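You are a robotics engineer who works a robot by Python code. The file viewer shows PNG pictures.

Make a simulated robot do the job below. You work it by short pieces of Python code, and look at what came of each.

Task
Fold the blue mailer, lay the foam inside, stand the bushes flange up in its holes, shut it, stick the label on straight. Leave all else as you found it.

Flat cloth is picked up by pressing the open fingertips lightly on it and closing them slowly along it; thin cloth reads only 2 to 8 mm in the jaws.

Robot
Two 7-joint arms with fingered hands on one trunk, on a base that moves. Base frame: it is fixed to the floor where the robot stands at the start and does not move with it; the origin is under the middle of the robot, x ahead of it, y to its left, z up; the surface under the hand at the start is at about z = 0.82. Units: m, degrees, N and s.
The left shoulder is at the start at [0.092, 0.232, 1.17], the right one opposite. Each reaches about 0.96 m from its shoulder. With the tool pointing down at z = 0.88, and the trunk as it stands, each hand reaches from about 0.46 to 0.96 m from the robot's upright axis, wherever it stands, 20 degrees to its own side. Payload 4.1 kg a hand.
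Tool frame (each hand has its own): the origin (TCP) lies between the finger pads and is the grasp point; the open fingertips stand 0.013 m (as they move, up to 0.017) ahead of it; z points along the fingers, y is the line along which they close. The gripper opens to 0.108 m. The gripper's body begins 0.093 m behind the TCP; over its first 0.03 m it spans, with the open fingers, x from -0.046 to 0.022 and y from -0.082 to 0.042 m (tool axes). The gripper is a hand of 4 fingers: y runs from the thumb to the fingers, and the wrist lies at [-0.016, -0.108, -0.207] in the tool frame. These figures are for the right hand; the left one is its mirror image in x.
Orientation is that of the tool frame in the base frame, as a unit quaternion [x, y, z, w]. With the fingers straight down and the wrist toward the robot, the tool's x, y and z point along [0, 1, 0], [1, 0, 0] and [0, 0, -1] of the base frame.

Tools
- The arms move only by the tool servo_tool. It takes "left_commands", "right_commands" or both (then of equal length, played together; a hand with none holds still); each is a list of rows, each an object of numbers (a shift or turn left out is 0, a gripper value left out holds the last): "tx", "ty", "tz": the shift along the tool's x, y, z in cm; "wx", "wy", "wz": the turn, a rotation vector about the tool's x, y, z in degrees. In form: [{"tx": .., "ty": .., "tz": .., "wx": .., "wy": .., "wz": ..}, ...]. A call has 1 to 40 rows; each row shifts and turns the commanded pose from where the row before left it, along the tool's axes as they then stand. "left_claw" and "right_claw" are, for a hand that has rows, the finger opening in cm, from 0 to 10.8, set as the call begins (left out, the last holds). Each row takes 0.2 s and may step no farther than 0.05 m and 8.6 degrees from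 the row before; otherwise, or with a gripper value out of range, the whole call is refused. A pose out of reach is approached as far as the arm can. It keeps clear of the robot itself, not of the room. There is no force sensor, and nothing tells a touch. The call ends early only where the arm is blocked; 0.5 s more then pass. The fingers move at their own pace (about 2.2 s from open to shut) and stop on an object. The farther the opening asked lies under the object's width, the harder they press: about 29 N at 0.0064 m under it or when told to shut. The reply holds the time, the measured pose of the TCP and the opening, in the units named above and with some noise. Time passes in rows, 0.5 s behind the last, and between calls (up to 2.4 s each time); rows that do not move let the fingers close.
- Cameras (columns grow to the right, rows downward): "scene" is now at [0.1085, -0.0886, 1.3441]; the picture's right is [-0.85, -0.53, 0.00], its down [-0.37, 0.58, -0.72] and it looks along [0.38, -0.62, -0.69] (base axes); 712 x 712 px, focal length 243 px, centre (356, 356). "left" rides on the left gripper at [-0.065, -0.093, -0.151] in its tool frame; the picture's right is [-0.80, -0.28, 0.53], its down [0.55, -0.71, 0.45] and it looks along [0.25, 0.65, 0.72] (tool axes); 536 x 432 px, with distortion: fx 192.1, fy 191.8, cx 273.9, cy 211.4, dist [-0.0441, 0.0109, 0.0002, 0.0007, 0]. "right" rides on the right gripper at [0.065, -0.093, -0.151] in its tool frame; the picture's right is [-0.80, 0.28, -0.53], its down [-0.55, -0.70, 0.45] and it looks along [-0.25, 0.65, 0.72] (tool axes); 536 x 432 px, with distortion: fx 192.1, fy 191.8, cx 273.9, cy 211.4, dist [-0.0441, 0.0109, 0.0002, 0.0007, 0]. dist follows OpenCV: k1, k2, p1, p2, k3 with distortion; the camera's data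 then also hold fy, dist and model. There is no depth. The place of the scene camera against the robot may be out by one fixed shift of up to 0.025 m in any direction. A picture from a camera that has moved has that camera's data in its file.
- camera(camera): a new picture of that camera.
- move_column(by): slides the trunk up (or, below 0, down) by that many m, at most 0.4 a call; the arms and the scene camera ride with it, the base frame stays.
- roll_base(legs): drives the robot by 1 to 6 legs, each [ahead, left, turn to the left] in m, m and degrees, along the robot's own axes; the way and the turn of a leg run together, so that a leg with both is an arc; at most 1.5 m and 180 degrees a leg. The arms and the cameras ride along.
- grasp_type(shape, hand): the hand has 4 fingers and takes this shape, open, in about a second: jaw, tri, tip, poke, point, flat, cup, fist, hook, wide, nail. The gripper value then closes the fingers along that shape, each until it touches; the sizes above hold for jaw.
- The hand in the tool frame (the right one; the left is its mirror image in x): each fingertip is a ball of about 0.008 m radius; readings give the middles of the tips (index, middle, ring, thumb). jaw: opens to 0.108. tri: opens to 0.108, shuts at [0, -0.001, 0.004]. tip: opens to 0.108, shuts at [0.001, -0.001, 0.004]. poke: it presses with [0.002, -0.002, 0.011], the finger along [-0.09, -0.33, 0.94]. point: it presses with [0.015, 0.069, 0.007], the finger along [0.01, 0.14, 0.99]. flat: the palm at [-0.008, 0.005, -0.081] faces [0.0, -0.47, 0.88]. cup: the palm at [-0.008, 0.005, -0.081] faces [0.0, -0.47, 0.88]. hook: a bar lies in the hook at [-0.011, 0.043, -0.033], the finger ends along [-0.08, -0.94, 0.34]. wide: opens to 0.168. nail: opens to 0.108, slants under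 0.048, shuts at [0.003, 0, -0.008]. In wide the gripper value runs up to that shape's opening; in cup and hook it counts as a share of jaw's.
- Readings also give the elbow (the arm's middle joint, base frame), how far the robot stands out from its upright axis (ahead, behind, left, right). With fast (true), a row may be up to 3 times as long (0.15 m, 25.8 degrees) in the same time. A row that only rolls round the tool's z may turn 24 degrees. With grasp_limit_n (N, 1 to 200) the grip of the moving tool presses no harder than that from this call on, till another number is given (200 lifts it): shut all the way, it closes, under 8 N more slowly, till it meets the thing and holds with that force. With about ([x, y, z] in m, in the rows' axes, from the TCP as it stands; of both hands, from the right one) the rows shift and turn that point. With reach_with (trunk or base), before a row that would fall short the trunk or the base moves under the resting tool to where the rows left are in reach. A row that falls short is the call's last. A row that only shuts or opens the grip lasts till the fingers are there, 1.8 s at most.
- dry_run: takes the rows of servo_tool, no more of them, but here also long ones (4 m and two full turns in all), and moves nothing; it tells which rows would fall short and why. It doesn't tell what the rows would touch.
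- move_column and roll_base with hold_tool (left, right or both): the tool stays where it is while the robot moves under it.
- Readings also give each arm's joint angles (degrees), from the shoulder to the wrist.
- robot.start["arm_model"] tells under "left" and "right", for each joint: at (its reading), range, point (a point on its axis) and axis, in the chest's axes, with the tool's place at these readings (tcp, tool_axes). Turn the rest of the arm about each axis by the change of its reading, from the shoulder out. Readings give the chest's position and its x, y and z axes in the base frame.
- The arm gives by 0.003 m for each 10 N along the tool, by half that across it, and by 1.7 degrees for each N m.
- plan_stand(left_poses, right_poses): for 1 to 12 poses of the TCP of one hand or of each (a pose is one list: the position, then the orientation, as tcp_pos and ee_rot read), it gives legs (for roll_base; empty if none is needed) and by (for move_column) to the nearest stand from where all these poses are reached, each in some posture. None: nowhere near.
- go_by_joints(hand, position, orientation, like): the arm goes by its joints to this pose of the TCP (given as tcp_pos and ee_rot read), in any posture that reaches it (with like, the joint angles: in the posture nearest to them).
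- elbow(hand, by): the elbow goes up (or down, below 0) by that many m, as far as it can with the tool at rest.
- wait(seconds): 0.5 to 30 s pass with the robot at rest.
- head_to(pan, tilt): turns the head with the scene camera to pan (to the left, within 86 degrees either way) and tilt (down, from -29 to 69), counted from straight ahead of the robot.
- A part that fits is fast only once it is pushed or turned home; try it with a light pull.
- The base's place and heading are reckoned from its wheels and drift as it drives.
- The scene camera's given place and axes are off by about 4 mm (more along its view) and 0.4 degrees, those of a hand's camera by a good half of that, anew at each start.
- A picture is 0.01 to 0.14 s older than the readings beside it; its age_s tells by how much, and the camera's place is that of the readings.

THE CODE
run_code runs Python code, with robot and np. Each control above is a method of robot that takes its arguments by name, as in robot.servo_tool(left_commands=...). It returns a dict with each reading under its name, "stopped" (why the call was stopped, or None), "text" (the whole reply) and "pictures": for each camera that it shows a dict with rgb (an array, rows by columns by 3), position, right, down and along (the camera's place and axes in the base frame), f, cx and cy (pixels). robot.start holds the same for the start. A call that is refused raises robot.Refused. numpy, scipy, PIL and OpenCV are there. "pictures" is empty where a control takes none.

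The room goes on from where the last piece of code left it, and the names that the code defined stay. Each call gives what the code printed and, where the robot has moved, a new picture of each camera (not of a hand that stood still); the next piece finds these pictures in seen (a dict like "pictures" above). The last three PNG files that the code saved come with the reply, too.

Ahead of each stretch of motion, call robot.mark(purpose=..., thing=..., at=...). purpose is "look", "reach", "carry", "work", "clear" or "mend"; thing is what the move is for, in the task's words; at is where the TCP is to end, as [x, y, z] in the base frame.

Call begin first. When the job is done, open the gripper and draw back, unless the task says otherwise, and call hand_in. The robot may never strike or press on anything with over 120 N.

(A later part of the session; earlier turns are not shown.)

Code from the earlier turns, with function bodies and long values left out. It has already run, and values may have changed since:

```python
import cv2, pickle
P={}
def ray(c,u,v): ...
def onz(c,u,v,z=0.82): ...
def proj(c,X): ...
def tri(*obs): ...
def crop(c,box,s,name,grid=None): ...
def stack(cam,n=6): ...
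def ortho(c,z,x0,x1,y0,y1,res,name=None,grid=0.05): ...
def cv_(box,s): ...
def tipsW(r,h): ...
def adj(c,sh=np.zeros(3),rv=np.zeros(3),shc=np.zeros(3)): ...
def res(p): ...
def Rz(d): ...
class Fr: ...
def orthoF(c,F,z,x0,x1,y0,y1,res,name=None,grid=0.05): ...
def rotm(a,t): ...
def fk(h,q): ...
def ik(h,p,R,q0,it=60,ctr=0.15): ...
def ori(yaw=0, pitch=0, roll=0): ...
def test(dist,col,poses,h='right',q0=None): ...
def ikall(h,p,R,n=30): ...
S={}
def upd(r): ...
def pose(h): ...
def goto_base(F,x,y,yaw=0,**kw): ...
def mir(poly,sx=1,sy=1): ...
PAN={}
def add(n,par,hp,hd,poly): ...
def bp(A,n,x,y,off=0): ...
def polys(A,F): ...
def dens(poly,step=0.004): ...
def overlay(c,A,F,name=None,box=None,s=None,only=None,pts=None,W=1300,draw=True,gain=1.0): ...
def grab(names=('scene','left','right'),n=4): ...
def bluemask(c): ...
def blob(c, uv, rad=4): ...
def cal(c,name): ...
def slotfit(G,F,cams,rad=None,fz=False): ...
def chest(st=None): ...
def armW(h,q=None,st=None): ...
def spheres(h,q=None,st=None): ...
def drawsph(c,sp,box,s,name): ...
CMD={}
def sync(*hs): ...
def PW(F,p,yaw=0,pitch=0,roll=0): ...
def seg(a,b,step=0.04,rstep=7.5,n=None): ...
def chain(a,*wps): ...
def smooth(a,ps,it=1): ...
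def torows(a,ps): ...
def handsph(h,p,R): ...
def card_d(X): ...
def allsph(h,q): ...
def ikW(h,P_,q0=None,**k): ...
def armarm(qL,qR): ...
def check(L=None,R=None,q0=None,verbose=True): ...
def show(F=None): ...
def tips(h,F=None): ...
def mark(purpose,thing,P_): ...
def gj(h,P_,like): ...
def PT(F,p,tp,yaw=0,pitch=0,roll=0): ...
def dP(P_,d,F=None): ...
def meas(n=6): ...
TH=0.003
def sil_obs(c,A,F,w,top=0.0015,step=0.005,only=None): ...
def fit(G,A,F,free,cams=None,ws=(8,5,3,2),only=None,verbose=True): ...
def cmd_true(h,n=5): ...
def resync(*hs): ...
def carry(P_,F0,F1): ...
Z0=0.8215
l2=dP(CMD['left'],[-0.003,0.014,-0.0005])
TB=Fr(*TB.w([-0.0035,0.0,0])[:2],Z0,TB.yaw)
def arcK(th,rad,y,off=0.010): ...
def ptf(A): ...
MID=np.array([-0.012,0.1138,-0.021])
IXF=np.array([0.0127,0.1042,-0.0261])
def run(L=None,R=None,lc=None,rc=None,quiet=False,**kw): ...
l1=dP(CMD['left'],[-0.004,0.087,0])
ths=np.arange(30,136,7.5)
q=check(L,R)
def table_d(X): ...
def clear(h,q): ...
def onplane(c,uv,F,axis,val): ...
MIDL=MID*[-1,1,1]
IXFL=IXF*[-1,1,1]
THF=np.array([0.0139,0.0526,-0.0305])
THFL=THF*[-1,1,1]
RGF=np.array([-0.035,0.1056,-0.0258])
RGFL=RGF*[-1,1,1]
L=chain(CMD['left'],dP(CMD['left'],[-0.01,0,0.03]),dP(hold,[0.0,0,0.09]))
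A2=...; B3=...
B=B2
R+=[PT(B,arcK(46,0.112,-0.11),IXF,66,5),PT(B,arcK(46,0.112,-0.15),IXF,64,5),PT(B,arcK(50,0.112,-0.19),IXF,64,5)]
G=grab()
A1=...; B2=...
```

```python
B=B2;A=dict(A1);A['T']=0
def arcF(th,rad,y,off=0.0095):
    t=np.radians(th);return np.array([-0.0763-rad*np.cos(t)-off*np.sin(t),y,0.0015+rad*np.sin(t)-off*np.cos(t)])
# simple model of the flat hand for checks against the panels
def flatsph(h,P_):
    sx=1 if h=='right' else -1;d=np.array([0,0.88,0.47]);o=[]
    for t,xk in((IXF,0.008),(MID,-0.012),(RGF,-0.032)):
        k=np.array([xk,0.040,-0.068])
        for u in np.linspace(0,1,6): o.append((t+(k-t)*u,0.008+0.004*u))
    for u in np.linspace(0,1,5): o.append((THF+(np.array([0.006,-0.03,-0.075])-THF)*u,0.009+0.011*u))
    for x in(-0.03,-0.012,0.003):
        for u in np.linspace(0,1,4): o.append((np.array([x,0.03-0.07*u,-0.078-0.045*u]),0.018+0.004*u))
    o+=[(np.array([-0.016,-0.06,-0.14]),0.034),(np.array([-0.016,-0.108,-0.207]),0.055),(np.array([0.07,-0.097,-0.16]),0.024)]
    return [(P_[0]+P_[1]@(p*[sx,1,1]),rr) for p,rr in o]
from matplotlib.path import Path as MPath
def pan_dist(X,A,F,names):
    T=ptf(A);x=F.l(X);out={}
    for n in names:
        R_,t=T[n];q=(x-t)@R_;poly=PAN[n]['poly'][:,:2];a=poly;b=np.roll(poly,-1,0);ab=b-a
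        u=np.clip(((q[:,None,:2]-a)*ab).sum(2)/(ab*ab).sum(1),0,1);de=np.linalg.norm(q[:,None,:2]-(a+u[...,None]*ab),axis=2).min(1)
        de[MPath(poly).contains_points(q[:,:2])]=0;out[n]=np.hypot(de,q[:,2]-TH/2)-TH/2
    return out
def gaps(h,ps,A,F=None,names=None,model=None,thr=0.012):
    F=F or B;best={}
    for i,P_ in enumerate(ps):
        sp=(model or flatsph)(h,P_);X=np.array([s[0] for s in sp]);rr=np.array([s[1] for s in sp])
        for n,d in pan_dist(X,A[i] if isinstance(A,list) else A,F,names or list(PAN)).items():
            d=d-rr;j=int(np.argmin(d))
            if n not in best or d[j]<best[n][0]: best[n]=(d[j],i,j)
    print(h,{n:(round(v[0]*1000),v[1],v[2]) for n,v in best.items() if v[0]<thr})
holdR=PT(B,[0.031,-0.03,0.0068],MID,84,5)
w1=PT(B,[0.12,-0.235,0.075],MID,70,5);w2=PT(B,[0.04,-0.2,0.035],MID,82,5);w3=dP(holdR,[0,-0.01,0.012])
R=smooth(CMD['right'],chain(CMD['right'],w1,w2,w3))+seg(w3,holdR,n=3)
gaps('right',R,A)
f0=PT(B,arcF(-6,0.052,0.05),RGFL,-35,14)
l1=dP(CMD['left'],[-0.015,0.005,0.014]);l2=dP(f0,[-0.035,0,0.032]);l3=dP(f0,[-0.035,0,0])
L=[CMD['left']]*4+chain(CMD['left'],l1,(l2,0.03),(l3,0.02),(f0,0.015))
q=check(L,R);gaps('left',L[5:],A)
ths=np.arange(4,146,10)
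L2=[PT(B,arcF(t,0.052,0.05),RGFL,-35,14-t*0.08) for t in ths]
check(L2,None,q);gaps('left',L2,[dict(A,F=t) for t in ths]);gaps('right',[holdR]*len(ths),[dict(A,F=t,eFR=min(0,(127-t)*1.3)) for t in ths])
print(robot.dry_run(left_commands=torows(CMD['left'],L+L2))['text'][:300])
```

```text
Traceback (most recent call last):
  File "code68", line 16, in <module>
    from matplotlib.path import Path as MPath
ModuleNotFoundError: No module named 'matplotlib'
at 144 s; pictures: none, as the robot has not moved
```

```python
import inspect
print(PAN)
print('IXF',IXF,'MID',MID,'RGF',RGF,'THF',THF,'IXFL',IXFL,MIDL,RGFL,THFL)
print(B.o,B.yaw,A)
show()
G=grab(['scene','left','right'],3)
from PIL import Image
for k in G: Image.fromarray(np.clip(G[k]['rgb'],0,255).astype(np.uint8)).save(f'/tmp/g_{k}.png')
```

```text
{'base': {'par': None, 'hp': None, 'hd': None, 'poly': array([[-0.0763, -0.1197,  0.0015],
       [-0.0763,  0.1197,  0.0015],
       [ 0.0763,  0.1197,  0.0015],
       [ 0.0763, -0.1197,  0.0015]])}, 'F': {'par': 'base', 'hp': array([-0.0763,  0.    ,  0.0015]), 'hd': array([0., 1., 0.]), 'poly': array([[-0.0763,  0.1172,  0.0015],
       [-0.1439,  0.1172,  0.0015],
       [-0.1439,  0.0111,  0.0015],
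       [-0.1363,  0.0081,  0.0015],
       [-0.1333,  0.    ,  0.0015],
       [-0.1363, -0.0081,  0.0015],
       [-0.1439, -0.0111,  0.0015],
       [-0.1439, -0.1172,  0.0015],
       [-0.0763, -0.1172,  0.0015]])}, 'K': {'par': 'base', 'hp': array([0.0763, 0.    , 0.0015]), 'hd': array([ 0., -1.,  0.]), 'poly': array([[ 0.0763,  0.1172,  0.0015],
       [ 0.1459,  0.1172,  0.0015],
       [ 0.1459, -0.1172,  0.0015],
       [ 0.0763, -0.1172,  0.0015]])}, 'eFL': {'par': 'F', 'hp': array([0.    , 0.1162, 0.0015]), 'hd': array([1., 0., 0.]), 'poly': array([[-0.0793,  0.1162,  0.0015],
       [-0.0793,  0.1889,  0.0015],
       [-0.1268,  0.1889,  0.0015],
       [-0.1394,  0.1636,  0.0015],
       [-0.1424,  0.1162,  0.0015]])}, 'eKL': {'par': 'K', 'hp': array([0.    , 0.1162, 0.0015]), 'hd': array([1., 0., 0.]), 'poly': array([[0.0793, 0.1162, 0.0015],
       [0.0793, 0.1889, 0.0015],
       [0.1268, 0.1889, 0.0015],
       [0.1394, 0.1636, 0.0015],
       [0.1424, 0.1162, 0.0015]])}, 'oL': {'par': 'base', 'hp': array([0.    , 0.1197, 0.0015]), 'hd': array([1., 0., 0.]), 'poly': array([[-0.0763,  0.1197,  0.0015],
       [-0.0763,  0.1894,  0.0015],
       [ 0.0763,  0.1894,  0.0015],
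       [ 0.0763,  0.1197,  0.0015]])}, 'sL': {'par': 'oL', 'hp': array([0.    , 0.1894, 0.0015]), 'hd': array([1., 0., 0.]), 'poly': array([[-0.0737,  0.1894,  0.0015],
       [-0.0737,  0.1954,  0.0015],
       [ 0.0737,  0.1954,  0.0015],
       [ 0.0737,  0.1894,  0.0015]])}, 'iL': {'par': 'sL', 'hp': array([0.    , 0.1954, 0.0015]), 'hd': array([1., 0., 0.]), 'poly': array([[-0.0732,  0.1954,  0.0015],
       [-0.0702,  0.2626,  0.0015],
       [ 0.0702,  0.2626,  0.0015],
       [ 0.0732,  0.1954,  0.0015]])}, 'eFR': {'par': 'F', 'hp': array([ 0.    , -0.1162,  0.0015]), 'hd': array([-1.,  0.,  0.]), 'poly': array([[-0.0793, -0.1162,  0.0015],
       [-0.0793, -0.1889,  0.0015],
       [-0.1268, -0.1889,  0.0015],
       [-0.1394, -0.1636,  0.0015],
       [-0.1424, -0.1162,  0.0015]])}, 'eKR': {'par': 'K', 'hp': array([ 0.    , -0.1162,  0.0015]), 'hd': array([-1.,  0.,  0.]), 'poly': array([[ 0.0793, -0.1162,  0.0015],
       [ 0.0793, -0.1889,  0.0015],
       [ 0.1268, -0.1889,  0.0015],
       [ 0.1394, -0.1636,  0.0015],
       [ 0.1424, -0.1162,  0.0015]])}, 'oR': {'par': 'base', 'hp': array([ 0.    , -0.1197,  0.0015]), 'hd': array([-1.,  0.,  0.]), 'poly': array([[-0.0763, -0.1197,  0.0015],
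       [-0.0763, -0.1894,  0.0015],
       [ 0.0763, -0.1894,  0.0015],
       [ 0.0763, -0.1197,  0.0015]])}, 'sR': {'par': 'oR', 'hp': array([ 0.    , -0.1894,  0.0015]), 'hd': array([-1.,  0.,  0.]), 'poly': array([[-0.0737, -0.1894,  0.0015],
       [-0.0737, -0.1954,  0.0015],
       [ 0.0737, -0.1954,  0.0015],
       [ 0.0737, -0.1894,  0.0015]])}, 'iR': {'par': 'sR', 'hp': array([ 0.    , -0.1954,  0.0015]), 'hd': array([-1.,  0.,  0.]), 'poly': array([[-0.0732, -0.1954,  0.0015],
       [-0.0702, -0.2626,  0.0015],
       [ 0.0702, -0.2626,  0.0015],
       [ 0.0732, -0.1954,  0.0015]])}, 'lid': {'par': 'K', 'hp': array([0.1459, 0.    , 0.0015]), 'hd': array([ 0., -1.,  0.]), 'poly': array([[ 0.1459,  0.1101,  0.0015],
       [ 0.299 ,  0.1101,  0.0015],
       [ 0.299 , -0.1101,  0.0015],
       [ 0.1459, -0.1101,  0.0015]])}, 'T': {'par': 'lid', 'hp': array([0.299 , 0.    , 0.0015]), 'hd': array([ 0., -1.,  0.]), 'poly': array([[ 0.299 ,  0.103 ,  0.0015],
       [ 0.3454,  0.103 ,  0.0015],
       [ 0.3555,  0.097 ,  0.0015],
       [ 0.3606,  0.0859,  0.0015],
       [ 0.3606, -0.0859,  0.0015],
       [ 0.3555, -0.097 ,  0.0015],
       [ 0.3454, -0.103 ,  0.0015],
       [ 0.299 , -0.103 ,  0.0015]])}, 'dL': {'par': 'lid', 'hp': array([0.    , 0.1101, 0.0015]), 'hd': array([1., 0., 0.]), 'poly': array([[0.1475, 0.1101, 0.0015],
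       [0.1576, 0.1303, 0.0015],
       [0.1818, 0.1535, 0.0015],
       [0.2091, 0.1682, 0.0015],
       [0.2676, 0.1682, 0.0015],
       [0.2889, 0.1101, 0.0015]])}, 'dR': {'par': 'lid', 'hp': array([ 0.    , -0.1101,  0.0015]), 'hd': array([-1.,  0.,  0.]), 'poly': array([[ 0.1475, -0.1101,  0.0015],
       [ 0.1576, -0.1303,  0.0015],
       [ 0.1818, -0.1535,  0.0015],
       [ 0.2091, -0.1682,  0.0015],
       [ 0.2676, -0.1682,  0.0015],
       [ 0.2889, -0.1101,  0.0015]])}}
IXF [ 0.0127  0.1042 -0.0261] MID [-0.012   0.1138 -0.021 ] RGF [-0.035   0.1056 -0.0258] THF [ 0.0139  0.0526 -0.0305] IXFL [-0.0127  0.1042 -0.0261] [ 0.012   0.1138 -0.021 ] [ 0.035   0.1056 -0.0258] [-0.0139  0.0526 -0.0305]
[ 0.2557 -0.5568  0.8215] -5.345529126999232 {'K': np.float64(95.82046787806927), 'lid': np.float64(10.787257239891504), 'dR': np.float64(22.206890250872856), 'eKR': np.float64(-26.470342379513898), 'eKL': np.float64(-24.229843017007624), 'T': 0}
left flat gap 0.1037 tcp [-0.1786 -0.0001 -0.0458] err mm [-0.8 -0.9  1.8] rot [-0.   0.3 -0.1] q [11, 27, -74, 109, -31, -57, 68] card 0.352
right flat gap 0.0002 tcp [ 0.1262 -0.284   0.0461] err mm [-0.  -1.4 -0.2] rot [ 0.2  0.2 -0.5] q [67, 29, -128, 14, 14, 66, 72] card 0.517
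at 144 s; pictures: g_scene.png, g_left.png, g_right.png
```

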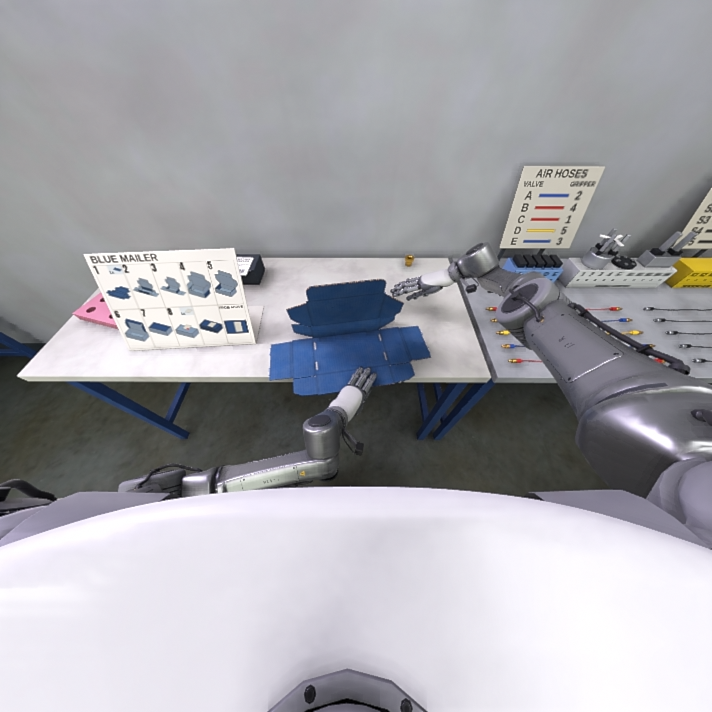

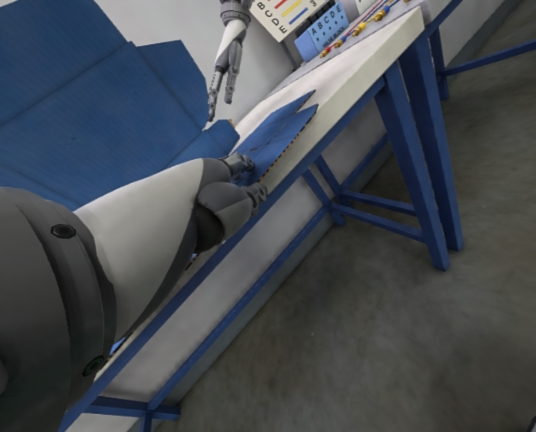

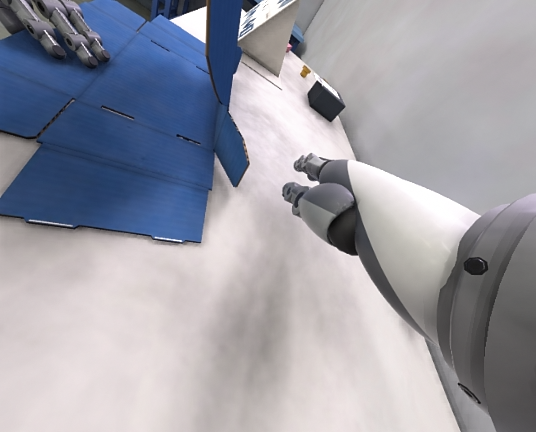

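```python
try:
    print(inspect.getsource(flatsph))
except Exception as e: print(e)
s=flatsph('right',pose('right'))
print(type(s), len(s)); 
try:
    print(np.round(s[0],3),np.round(s[1],3) if not np.isscalar(s[1]) else s[1])
except Exception as e: print(e)
print(np.round(s,3) if isinstance(s,np.ndarray) else s)
print(pose('right'))
for t in (-6,0,45,90,145): print(t,np.round(arcF(t,0.052,0.05),4))
print(type(polys(A,B)), list(polys(A,B).keys()) if isinstance(polys(A,B),dict) else '')
print(P.keys())
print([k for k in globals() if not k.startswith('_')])
c=G['scene']
im=Image.fromarray(np.clip(c['rgb'],0,255).astype(np.uint8)).crop((75,240,265,360)).resize((1520,960),Image.LANCZOS); im.save('/tmp/card.png')
```

```text
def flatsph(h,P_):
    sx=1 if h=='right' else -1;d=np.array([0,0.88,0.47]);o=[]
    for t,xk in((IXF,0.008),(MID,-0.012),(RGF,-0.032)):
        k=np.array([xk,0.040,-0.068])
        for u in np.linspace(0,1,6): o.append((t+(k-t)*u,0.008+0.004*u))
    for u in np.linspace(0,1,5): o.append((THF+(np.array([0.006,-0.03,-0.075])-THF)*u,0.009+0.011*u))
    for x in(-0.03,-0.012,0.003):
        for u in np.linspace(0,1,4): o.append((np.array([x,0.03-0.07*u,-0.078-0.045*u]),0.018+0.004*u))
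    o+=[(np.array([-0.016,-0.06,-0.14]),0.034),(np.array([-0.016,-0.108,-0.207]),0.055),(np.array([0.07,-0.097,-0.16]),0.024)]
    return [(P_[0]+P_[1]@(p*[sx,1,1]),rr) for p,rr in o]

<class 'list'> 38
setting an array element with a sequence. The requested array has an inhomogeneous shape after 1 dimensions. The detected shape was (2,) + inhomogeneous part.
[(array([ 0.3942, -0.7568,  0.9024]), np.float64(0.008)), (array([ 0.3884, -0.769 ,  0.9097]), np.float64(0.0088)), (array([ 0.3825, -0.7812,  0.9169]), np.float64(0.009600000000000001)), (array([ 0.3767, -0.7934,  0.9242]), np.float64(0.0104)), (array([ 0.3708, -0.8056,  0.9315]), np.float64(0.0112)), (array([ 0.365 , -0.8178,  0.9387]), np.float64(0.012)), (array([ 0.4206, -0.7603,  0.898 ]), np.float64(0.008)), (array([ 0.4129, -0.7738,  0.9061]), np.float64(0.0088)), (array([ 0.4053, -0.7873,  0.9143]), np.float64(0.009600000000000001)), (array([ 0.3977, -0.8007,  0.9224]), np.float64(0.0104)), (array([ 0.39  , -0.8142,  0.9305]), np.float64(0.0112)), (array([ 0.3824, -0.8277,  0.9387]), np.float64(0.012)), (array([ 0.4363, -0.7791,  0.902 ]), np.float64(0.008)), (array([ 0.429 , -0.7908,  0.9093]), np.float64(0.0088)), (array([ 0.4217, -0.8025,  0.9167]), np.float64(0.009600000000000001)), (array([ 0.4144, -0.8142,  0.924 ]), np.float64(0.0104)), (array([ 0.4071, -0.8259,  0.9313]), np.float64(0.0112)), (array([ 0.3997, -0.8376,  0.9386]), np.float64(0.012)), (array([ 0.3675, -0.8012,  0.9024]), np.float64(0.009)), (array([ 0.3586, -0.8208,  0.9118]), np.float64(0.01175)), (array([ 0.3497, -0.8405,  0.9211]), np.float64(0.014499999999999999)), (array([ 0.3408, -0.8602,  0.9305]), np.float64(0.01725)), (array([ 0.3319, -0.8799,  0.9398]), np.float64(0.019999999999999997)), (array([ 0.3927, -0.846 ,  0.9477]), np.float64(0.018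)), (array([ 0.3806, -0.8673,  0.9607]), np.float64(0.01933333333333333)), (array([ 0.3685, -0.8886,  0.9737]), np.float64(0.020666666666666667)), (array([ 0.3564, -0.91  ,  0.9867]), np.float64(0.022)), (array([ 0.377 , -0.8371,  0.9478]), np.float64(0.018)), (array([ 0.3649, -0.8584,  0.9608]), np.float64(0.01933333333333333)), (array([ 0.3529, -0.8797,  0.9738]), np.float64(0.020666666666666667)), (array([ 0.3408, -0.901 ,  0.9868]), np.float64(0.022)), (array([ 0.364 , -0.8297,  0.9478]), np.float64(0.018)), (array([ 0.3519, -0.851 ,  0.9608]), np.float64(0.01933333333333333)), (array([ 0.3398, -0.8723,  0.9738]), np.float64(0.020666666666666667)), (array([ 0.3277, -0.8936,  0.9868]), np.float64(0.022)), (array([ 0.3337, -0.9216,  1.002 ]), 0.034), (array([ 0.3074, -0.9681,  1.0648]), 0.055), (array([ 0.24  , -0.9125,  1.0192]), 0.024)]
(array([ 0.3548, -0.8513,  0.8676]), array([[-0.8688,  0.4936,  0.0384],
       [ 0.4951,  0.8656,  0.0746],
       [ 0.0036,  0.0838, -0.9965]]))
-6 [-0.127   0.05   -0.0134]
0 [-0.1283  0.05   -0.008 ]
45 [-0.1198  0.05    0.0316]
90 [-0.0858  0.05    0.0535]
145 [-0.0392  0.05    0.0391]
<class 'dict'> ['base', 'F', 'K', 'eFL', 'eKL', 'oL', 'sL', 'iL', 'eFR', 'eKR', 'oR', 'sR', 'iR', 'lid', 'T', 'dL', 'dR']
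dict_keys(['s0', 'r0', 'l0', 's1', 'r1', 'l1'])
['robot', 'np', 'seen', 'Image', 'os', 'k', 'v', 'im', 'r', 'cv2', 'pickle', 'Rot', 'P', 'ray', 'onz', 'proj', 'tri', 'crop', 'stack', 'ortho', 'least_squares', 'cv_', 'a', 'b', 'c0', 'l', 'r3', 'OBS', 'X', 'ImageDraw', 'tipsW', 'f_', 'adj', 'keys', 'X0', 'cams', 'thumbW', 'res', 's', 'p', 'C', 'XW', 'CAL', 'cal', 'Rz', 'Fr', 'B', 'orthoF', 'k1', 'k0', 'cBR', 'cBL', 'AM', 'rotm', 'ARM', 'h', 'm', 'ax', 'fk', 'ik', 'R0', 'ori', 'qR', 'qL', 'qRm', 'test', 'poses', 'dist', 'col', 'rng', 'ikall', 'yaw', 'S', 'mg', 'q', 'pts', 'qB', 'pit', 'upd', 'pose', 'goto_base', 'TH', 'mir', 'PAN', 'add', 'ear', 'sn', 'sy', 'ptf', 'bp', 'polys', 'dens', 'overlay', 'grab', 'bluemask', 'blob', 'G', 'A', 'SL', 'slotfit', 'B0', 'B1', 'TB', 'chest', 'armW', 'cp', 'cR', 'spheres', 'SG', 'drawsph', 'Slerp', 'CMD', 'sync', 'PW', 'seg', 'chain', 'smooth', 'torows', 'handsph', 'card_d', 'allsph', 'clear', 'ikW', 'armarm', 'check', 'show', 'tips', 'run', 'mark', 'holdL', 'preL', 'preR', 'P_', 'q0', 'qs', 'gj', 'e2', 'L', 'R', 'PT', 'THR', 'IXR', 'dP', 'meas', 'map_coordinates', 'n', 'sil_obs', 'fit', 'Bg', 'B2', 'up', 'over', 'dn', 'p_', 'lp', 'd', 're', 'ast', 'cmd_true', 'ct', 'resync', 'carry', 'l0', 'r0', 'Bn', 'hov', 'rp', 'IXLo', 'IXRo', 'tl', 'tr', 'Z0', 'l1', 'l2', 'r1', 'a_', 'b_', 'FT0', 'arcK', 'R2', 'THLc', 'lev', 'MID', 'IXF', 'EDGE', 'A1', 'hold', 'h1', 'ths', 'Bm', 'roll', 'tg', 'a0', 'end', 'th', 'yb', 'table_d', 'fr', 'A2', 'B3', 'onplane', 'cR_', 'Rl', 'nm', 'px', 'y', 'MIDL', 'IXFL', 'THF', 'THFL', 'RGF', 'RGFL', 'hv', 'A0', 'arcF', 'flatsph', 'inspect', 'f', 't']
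at 144 s; pictures: card.png
```

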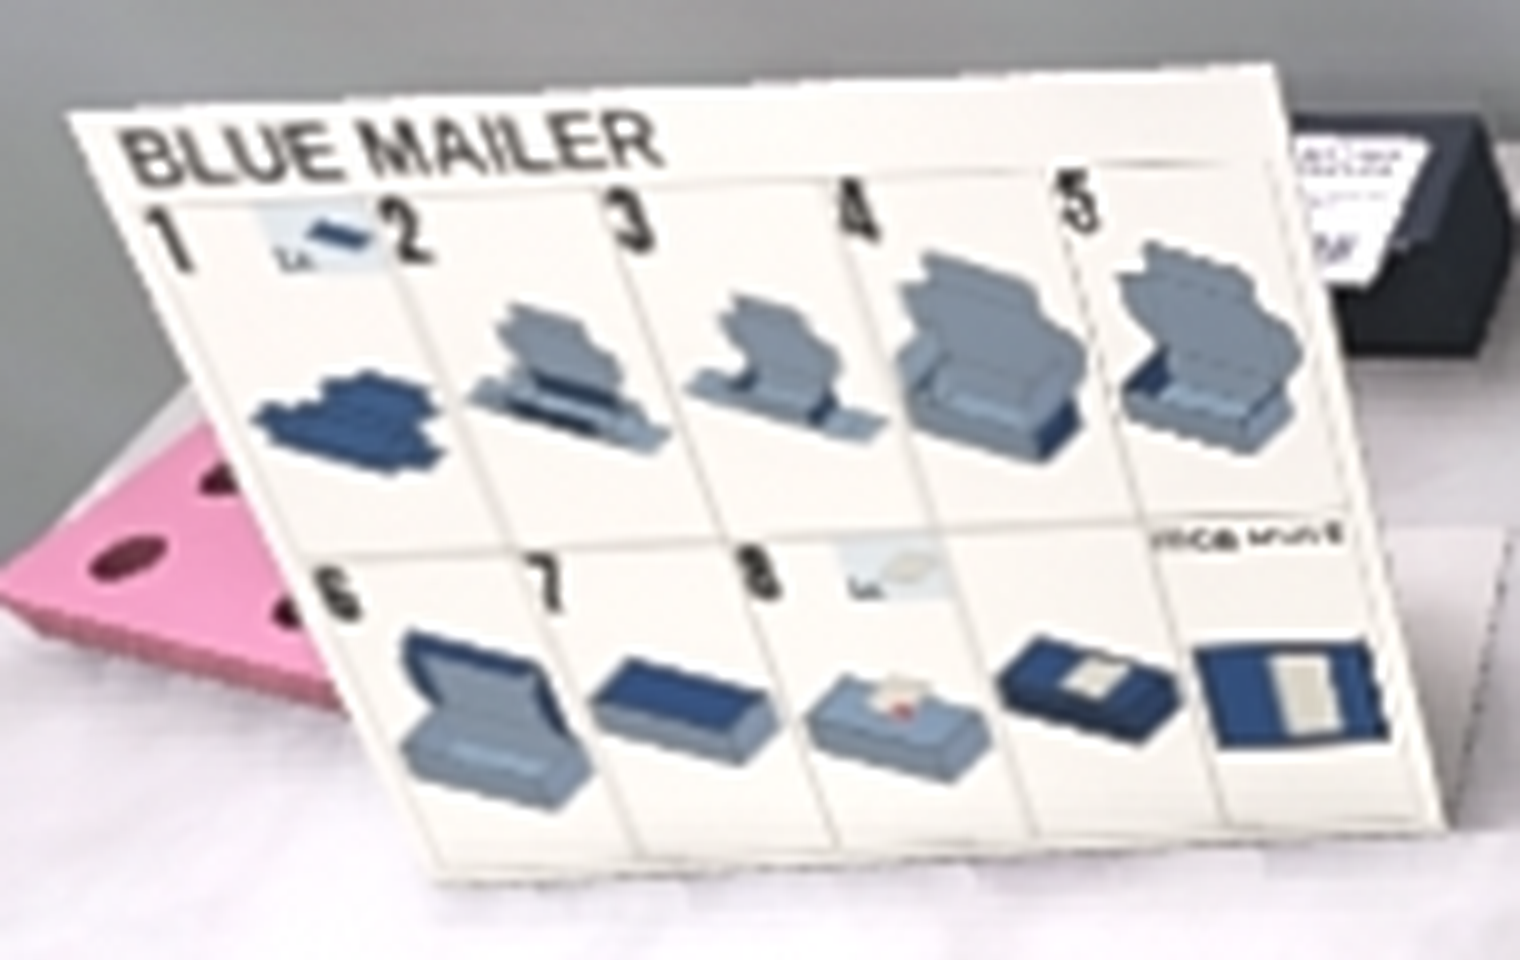

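```python
def pan_dist(X,A,F,skip=()):
    T=ptf(A);x=F.l(X);o={}
    for n,p in PAN.items():
        if n in skip: continue
        R_,t=T[n];q=R_.T@(x-t);dz=abs(q[2]-TH/2)
        dd=-cv2.pointPolygonTest((p['poly'][:,:2]*1000).astype(np.float32).reshape(-1,1,2),(float(q[0]*1000),float(q[1]*1000)),True)/1000
        o[n]=np.hypot(dz,max(0,dd))-TH/2
    return o
def gaps(h,P_,A,F,skip=(),thr=0.012,sph=None):
    best={}
    for i,(X,rr) in enumerate((sph or flatsph)(h,P_)):
        for n,d in pan_dist(X,A,F,skip).items():
            if n not in best or d-rr<best[n][0]: best[n]=(d-rr,i)
    return {n:(round(d*1000,1),i) for n,(d,i) in best.items() if d<thr}
def tabgap(h,P_,sph=None): 
    v=[table_d(X)-rr for X,rr in (sph or flatsph)(h,P_)];return round(min(v)*1000,1),int(np.argmin(v))
A,B=fit(G,A,B,['x','y','yaw','K','lid','dR','dL','eKR','eKL','T'])
holdR=PT(B,[0.031,-0.03,0.0068],MID,84,5)
w1=PT(B,[0.12,-0.235,0.075],MID,70,5);w2=PT(B,[0.04,-0.2,0.035],MID,82,5)
print('now mid',B.l(CMD['right'][0]+CMD['right'][1]@MID))
pre=dP(holdR,[0,-0.02,0.012])
Rp=smooth(CMD['right'],chain(CMD['right'],w1,w2,pre))+seg(pre,holdR,0.012)
for p in Rp: print(B.l(p[0]+p[1]@MID).round(3),gaps('right',p,A,B))
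for f in (90,120,150):
    print(f,gaps('right',holdR,{**A,'F':f,'eFR':0 if f<127 else -25},B,thr=0.02))
check(R=Rp)
```

```text
{'scene': (345, 0.39), 'left': (172, 0.88), 'right': (183, 0.51)} pose [-0.1872 -0.0013  0.    ] 9.44 z 0.8215 {'K': 95.5, 'lid': 11.5, 'dR': 22.3, 'eKR': -26.3, 'eKL': -24.2, 'T': -2.2, 'dL': -3.9}
now mid [ 0.1839 -0.1869  0.0771]
[ 0.152 -0.211  0.076] {}
[ 0.12  -0.225  0.07 ] {}
[ 0.08  -0.217  0.055] {}
[ 0.047 -0.194  0.039] {}
[ 0.038 -0.162  0.031] {}
[ 0.036 -0.125  0.027] {}
[ 0.033 -0.087  0.023] {'base': (np.float64(11.9), 6), 'K': (np.float64(9.1), 12), 'eKR': (np.float64(10.1), 13)}
[ 0.031 -0.05   0.019] {'base': (np.float64(7.8), 6), 'K': (np.float64(11.6), 12), 'dR': (np.float64(3.7), 24)}
[ 0.031 -0.04   0.013] {'base': (np.float64(1.8), 6), 'oR': (np.float64(11.5), 19), 'dR': (np.float64(3.4), 24)}
[ 0.031 -0.03   0.007] {'base': (np.float64(-4.2), 6), 'K': (np.float64(11.8), 23), 'eKR': (np.float64(11.9), 23), 'oR': (np.float64(7.6), 19), 'dR': (np.float64(4.5), 24)}
90 {'base': (np.float64(-4.2), 6), 'K': (np.float64(11.8), 23), 'eKR': (np.float64(11.9), 23), 'oR': (np.float64(7.6), 19), 'lid': (np.float64(15.2), 23), 'dR': (np.float64(4.5), 24)}
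120 {'base': (np.float64(-4.2), 6), 'K': (np.float64(11.8), 23), 'eKR': (np.float64(11.9), 23), 'oR': (np.float64(7.6), 19), 'lid': (np.float64(15.2), 23), 'dR': (np.float64(4.5), 24)}
150 {'base': (np.float64(-4.2), 6), 'F': (np.float64(6.5), 20), 'K': (np.float64(11.8), 23), 'eFR': (np.float64(6.5), 20), 'eKR': (np.float64(11.9), 23), 'oR': (np.float64(7.6), 19), 'lid': (np.float64(15.2), 23), 'dR': (np.float64(4.5), 24)}
right n 10 err 0.000 margin 25 card 0.380 wall 0.352 table 0.030 q [  62.   39. -101.   57.  -26.   44.   75.]
arm-arm 0.140 at 9
at 144 s; pictures: none, as the robot has not moved
```

```python
holdR=PT(B,[0.029,-0.025,0.0065],MID,84,8)
w1=PT(B,[0.12,-0.238,0.075],MID,70,5);w2=PT(B,[0.038,-0.2,0.035],MID,82,7)
pre=dP(holdR,[0,-0.02,0.012])
Rp=smooth(CMD['right'],chain(CMD['right'],w1,w2,pre))+seg(pre,holdR,0.012)
print(gaps('right',Rp[-3],A,B),gaps('right',holdR,{**A,'F':147},B))
check(R=Rp)
# left path, checked only
under=PT(B,arcF(-6,0.052,0.022),RGFL,-35,14)
l_up=dP(CMD['left'],[-0.012,0,0.012]);l_out=dP(under,[-0.04,-0.005,0.026]);l_dn=dP(under,[-0.035,0,0])
Lp=chain(CMD['left'],l_up,l_out,(l_dn,0.02),(under,0.02))
for p in Lp: print(B.l(p[0]+p[1]@RGFL).round(3),gaps('left',p,A,B),tabgap('left',p))
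ths=[5,18,32,46,60,74,88,102,115,127,137,145]
Lf=[PT(B,arcF(t,0.052,0.022),RGFL,-35,np.interp(t,[0,60,145],[14,14,2])) for t in ths]
for t,p in zip(ths,Lf): print(t,gaps('left',p,{**A,'F':t},B,thr=0.006),tabgap('left',p))
mark('reach','blue mailer',holdR)
r=run(R=Rp)
print(tips('right'))
```

```text
{'base': (np.float64(7.4), 18), 'dR': (np.float64(8.4), 23)} {'base': (np.float64(-4.6), 18), 'F': (np.float64(7.3), 5), 'eFR': (np.float64(-0.5), 22), 'oR': (np.float64(6.2), 20), 'dR': (np.float64(10.1), 24)}
right n 11 err 0.000 margin 25 card 0.378 wall 0.352 table 0.025 q [ 60.  38. -98.  56. -24.  45.  72.]
arm-arm 0.137 at 10
[-0.093 -0.024  0.02 ] {'F': (np.float64(6.8), 6)} (np.float64(9.8), 6)
[-0.118 -0.01   0.018] {'F': (np.float64(4.2), 6)} (np.float64(12.8), 6)
[-0.142  0.003  0.015] {'F': (np.float64(2.3), 6)} (np.float64(34.0), 12)
[-0.167  0.017  0.013] {} (np.float64(59.0), 12)
[-0.165  0.019 -0.   ] {'F': (np.float64(11.2), 12)} (np.float64(55.7), 12)
[-0.162  0.022 -0.013] {} (np.float64(53.7), 12)
[-0.145  0.022 -0.013] {'F': (np.float64(5.4), 12)} (np.float64(36.4), 12)
[-0.127  0.022 -0.013] {'F': (np.float64(-1.8), 14)} (np.float64(19.2), 12)
5 {'F': (np.float64(-4.7), 13)} (np.float64(21.0), 12)
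18 {'F': (np.float64(-1.7), 13)} (np.float64(22.0), 12)
32 {'F': (np.float64(0.0), 12)} (np.float64(24.9), 6)
46 {'F': (np.float64(0.0), 12)} (np.float64(28.4), 6)
60 {'F': (np.float64(0.0), 12)} (np.float64(33.1), 6)
74 {'F': (np.float64(0.0), 12)} (np.float64(37.9), 6)
88 {'F': (np.float64(0.0), 12)} (np.float64(41.8), 6)
102 {'F': (np.float64(0.0), 12)} (np.float64(42.7), 6)
115 {'F': (np.float64(0.0), 12)} (np.float64(40.8), 6)
127 {'F': (np.float64(0.0), 12)} (np.float64(36.6), 6)
137 {'F': (np.float64(0.0), 12)} (np.float64(31.6), 6)
145 {'F': (np.float64(-0.0), 6)} (np.float64(26.6), 6)
left flat gap 0.1037 tcp [-0.1788 -0.0005 -0.0459] err mm [-1.  -0.9  1.7] rot [-0.   0.4 -0.2] q [11, 27, -73, 108, -32, -56, 69] card 0.352
right flat gap 0.0002 tcp [ 0.0046 -0.1319 -0.0267] err mm [-1.   1.   3.4] rot [ 0.1  0.6 -0.1] q [67, 38, -115, 60, -4, 40, 61] card 0.378
[[ 0.0028 -0.0325  0.0142]
 [ 0.0276 -0.0233  0.011 ]
 [ 0.05   -0.0349  0.013 ]
 [-0.0045 -0.0817  0.0119]]
at 146 s; pictures: scene, right
```

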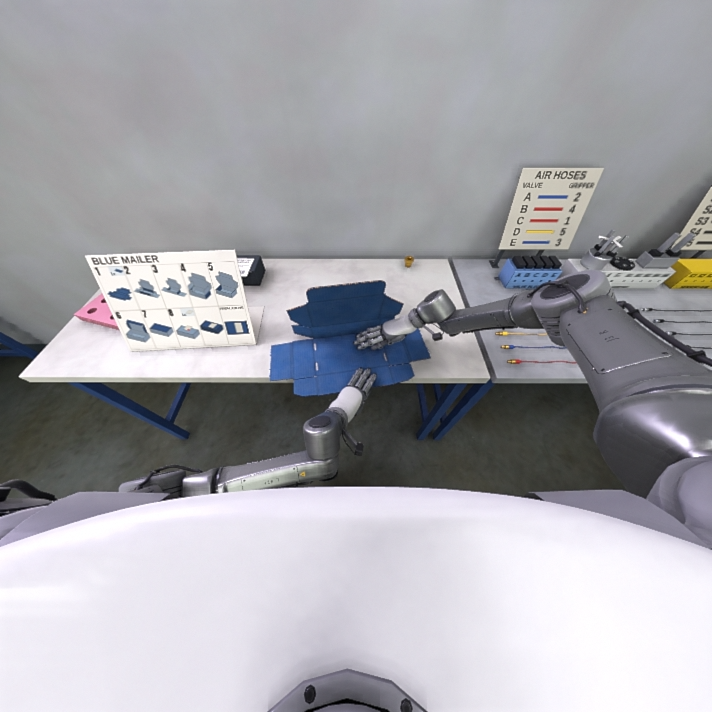

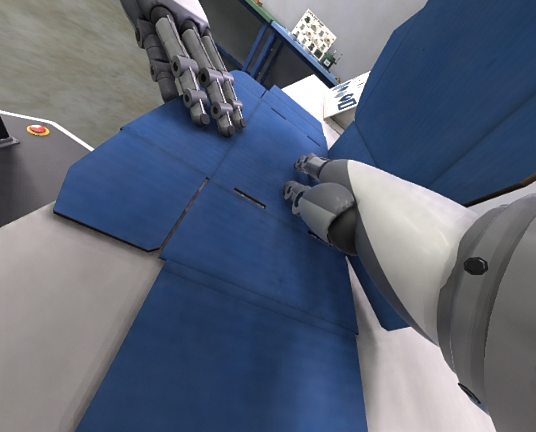

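```python
l_up=dP(CMD['left'],[-0.012,0,0.014]);l_out=dP(under,[-0.04,-0.005,0.03]);l_dn=dP(under,[-0.035,0,0])
Lp=chain(CMD['left'],l_up,l_out,(l_dn,0.02),(under,0.02))
Lp=smooth(CMD['left'],Lp[:-1])+Lp[-1:]
check(L=Lp+Lf)
mark('reach','blue mailer front wall',under)
r=run(L=Lp,quiet=True)
mark('work','blue mailer front wall',Lf[-1])
r=run(L=Lf)
G=grab(n=3)
A1,B1=fit(G,{**A,'F':145,'eFL':-20,'eFR':-20},B,['x','y','yaw','F','K','lid','eFL','eFR'])
overlay(G['scene'],A1,B1,'/tmp/a.png');overlay(G['right'],A1,B1,'/tmp/b.png',box=(0,0,536,432))
```

```text
left n 20 err 0.000 margin 19 card 0.298 wall 0.633 table 0.056 q [ 19.  33. -66. 123.  -0. -73.  54.]
arm-arm 0.124 at 19
left flat gap 0.1037 tcp [-0.1468  0.0549  0.0103] err mm [-1.9  1.6  0.7] rot [ 0.1  0.1 -0.4] q [22, 35, -70, 124, -1, -74, 59] card 0.300
right flat gap 0.0002 tcp [ 0.0053 -0.1337 -0.0265] err mm [-0.3 -0.8  3.6] rot [-0.5  0.6  0.1] q [68, 38, -116, 60, -1, 40, 60] card 0.381
{'scene': (86, 0.78), 'left': (35, 0.94), 'right': (14, 1.46)} pose [-0.19   -0.0046  0.    ] 4.6 z 0.8215 {'K': 89.2, 'lid': 22.7, 'dR': 22.3, 'eKR': -26.3, 'eKL': -24.2, 'T': -2.2, 'dL': -3.9, 'F': 134.3, 'eFL': -20.0, 'eFR': -1.2}
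at 152 s; pictures: scene, left, a.png, b.png
```

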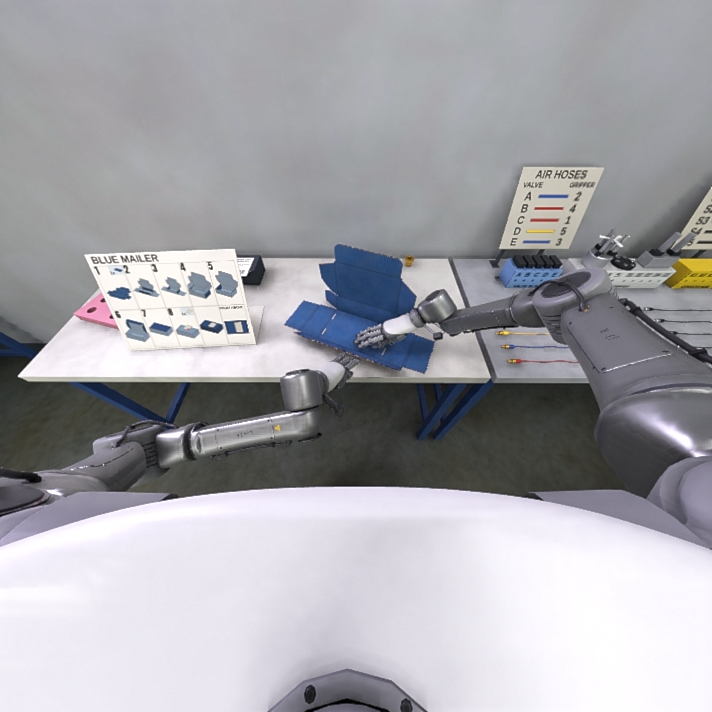

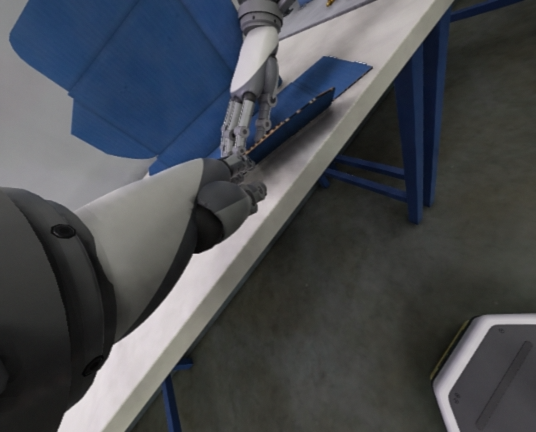

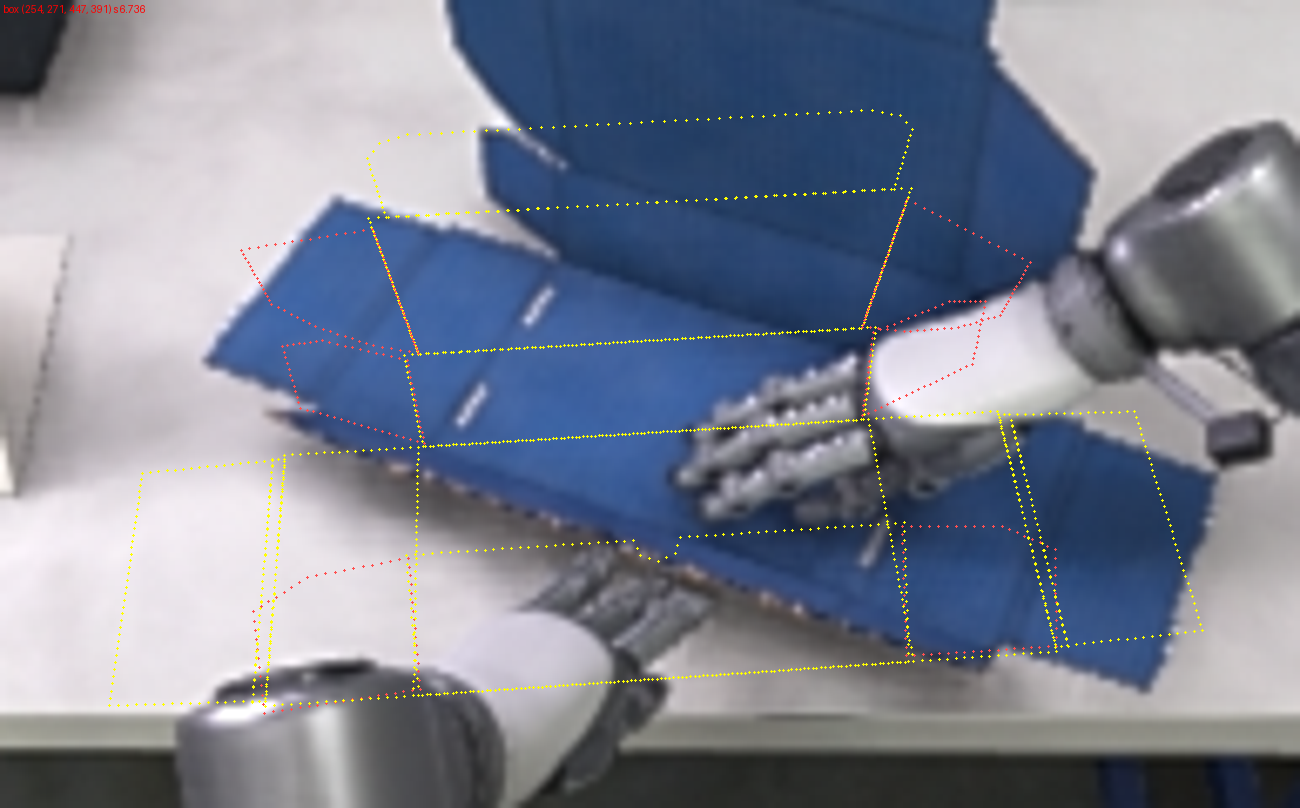

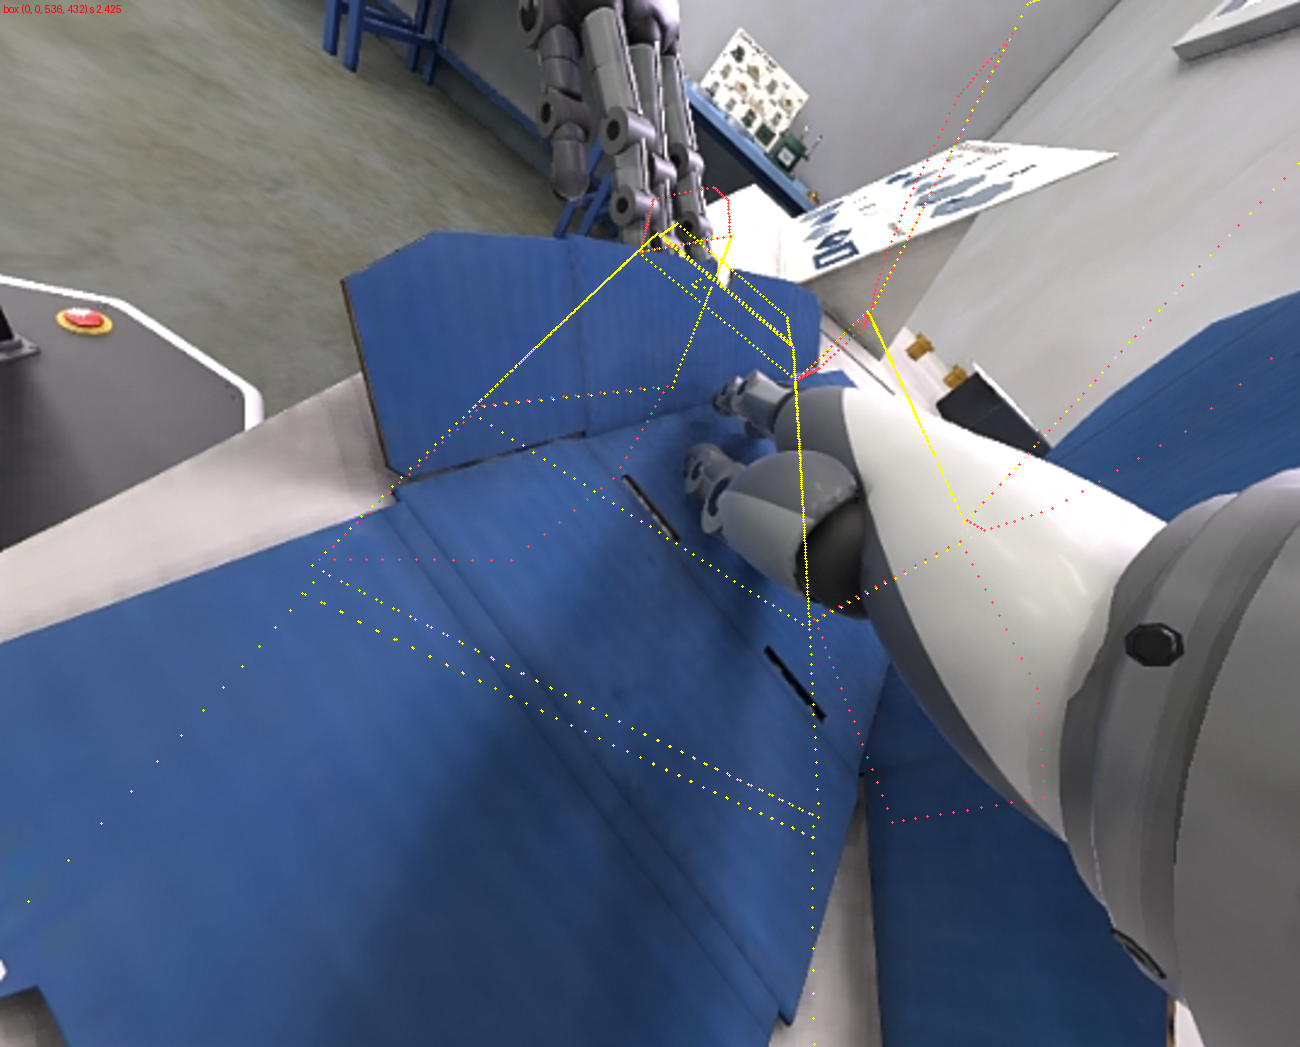

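```python
c=G['scene']
def px(u,v,box=(254,271),s=6.736): return (u/s+box[0]-.5,v/s+box[1]-.5)
cs=[onplane(c,px(*uv),TB,2,0.003) for uv in [(336,198),(206,358),(1148,690),(1215,478)]]
print(np.round(cs,3))
ctr=np.mean(cs,0);d=(cs[0]+cs[1]-cs[2]-cs[3]);yw=np.degrees(np.arctan2(d[1],d[0]))-90
print(ctr,yw)
o=TB.w([ctr[0],ctr[1],0]);Bn=Fr(o[0],o[1],Z0,TB.yaw+yw)
A1={**A,'F':70,'K':80,'lid':0}
A1,B1=fit(G,A1,Bn,['x','y','yaw','F','K','lid','eFL','eFR','dR','dL','T','eKL'],ws=(14,10,8,5,3,2))
G2=grab(n=3)
A2,B2=fit(G2,A1,B1,['x','y','yaw','F','K','lid','eFL','eFR','dR','dL','T','eKL'],ws=(5,3,2))
overlay(G2['scene'],A2,B2,'/tmp/a.png');overlay(G2['right'],A2,B2,'/tmp/b.png',box=(0,0,536,432));overlay(G2['left'],A2,B2,'/tmp/c.png',box=(0,0,400,300))
print(tips('right',B2),tips('left',B2))
print(gaps('right',pose('right'),A2,B2),gaps('left',pose('left'),A2,B2))
```

```text
[[ 0.066  0.187  0.003]
 [-0.062  0.243  0.003]
 [-0.273 -0.24   0.003]
 [-0.145 -0.295  0.003]]
[-0.1037 -0.0261  0.003 ] -23.659456196527913
{'scene': (347, 0.24), 'left': (151, 0.8), 'right': (162, 0.4)} pose [-0.106  -0.0272  0.    ] -23.16 z 0.8215 {'K': 84.6, 'lid': 10.2, 'dR': 23.6, 'eKR': -26.3, 'eKL': -27.9, 'T': 1.9, 'dL': -0.0, 'F': 47.2, 'eFL': -0.1, 'eFR': -3.6}
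{'scene': (348, 0.25), 'left': (151, 0.79), 'right': (161, 0.37)} pose [-0.1059 -0.0273  0.    ] -23.18 z 0.8215 {'K': 84.7, 'lid': 10.2, 'dR': 23.8, 'eKR': -26.3, 'eKL': -27.9, 'T': 1.8, 'dL': 0.1, 'F': 47.2, 'eFL': -0.0, 'eFR': -3.5}
[[-0.0629 -0.0353  0.0154]
 [-0.0475 -0.014   0.0113]
 [-0.0218 -0.0121  0.0142]
 [-0.0419 -0.0816  0.0113]] [[-0.1352 -0.0574  0.0388]
 [-0.1268 -0.034   0.0308]
 [-0.1287 -0.01    0.0439]
 [-0.1856 -0.0565  0.0415]]
{'base': (np.float64(-0.4), 18), 'F': (np.float64(8.7), 0), 'oR': (np.float64(9.9), 20), 'dR': (np.float64(-2.3), 35)} {'F': (np.float64(3.3), 6)}
at 152 s; pictures: a.png, b.png, c.png
```

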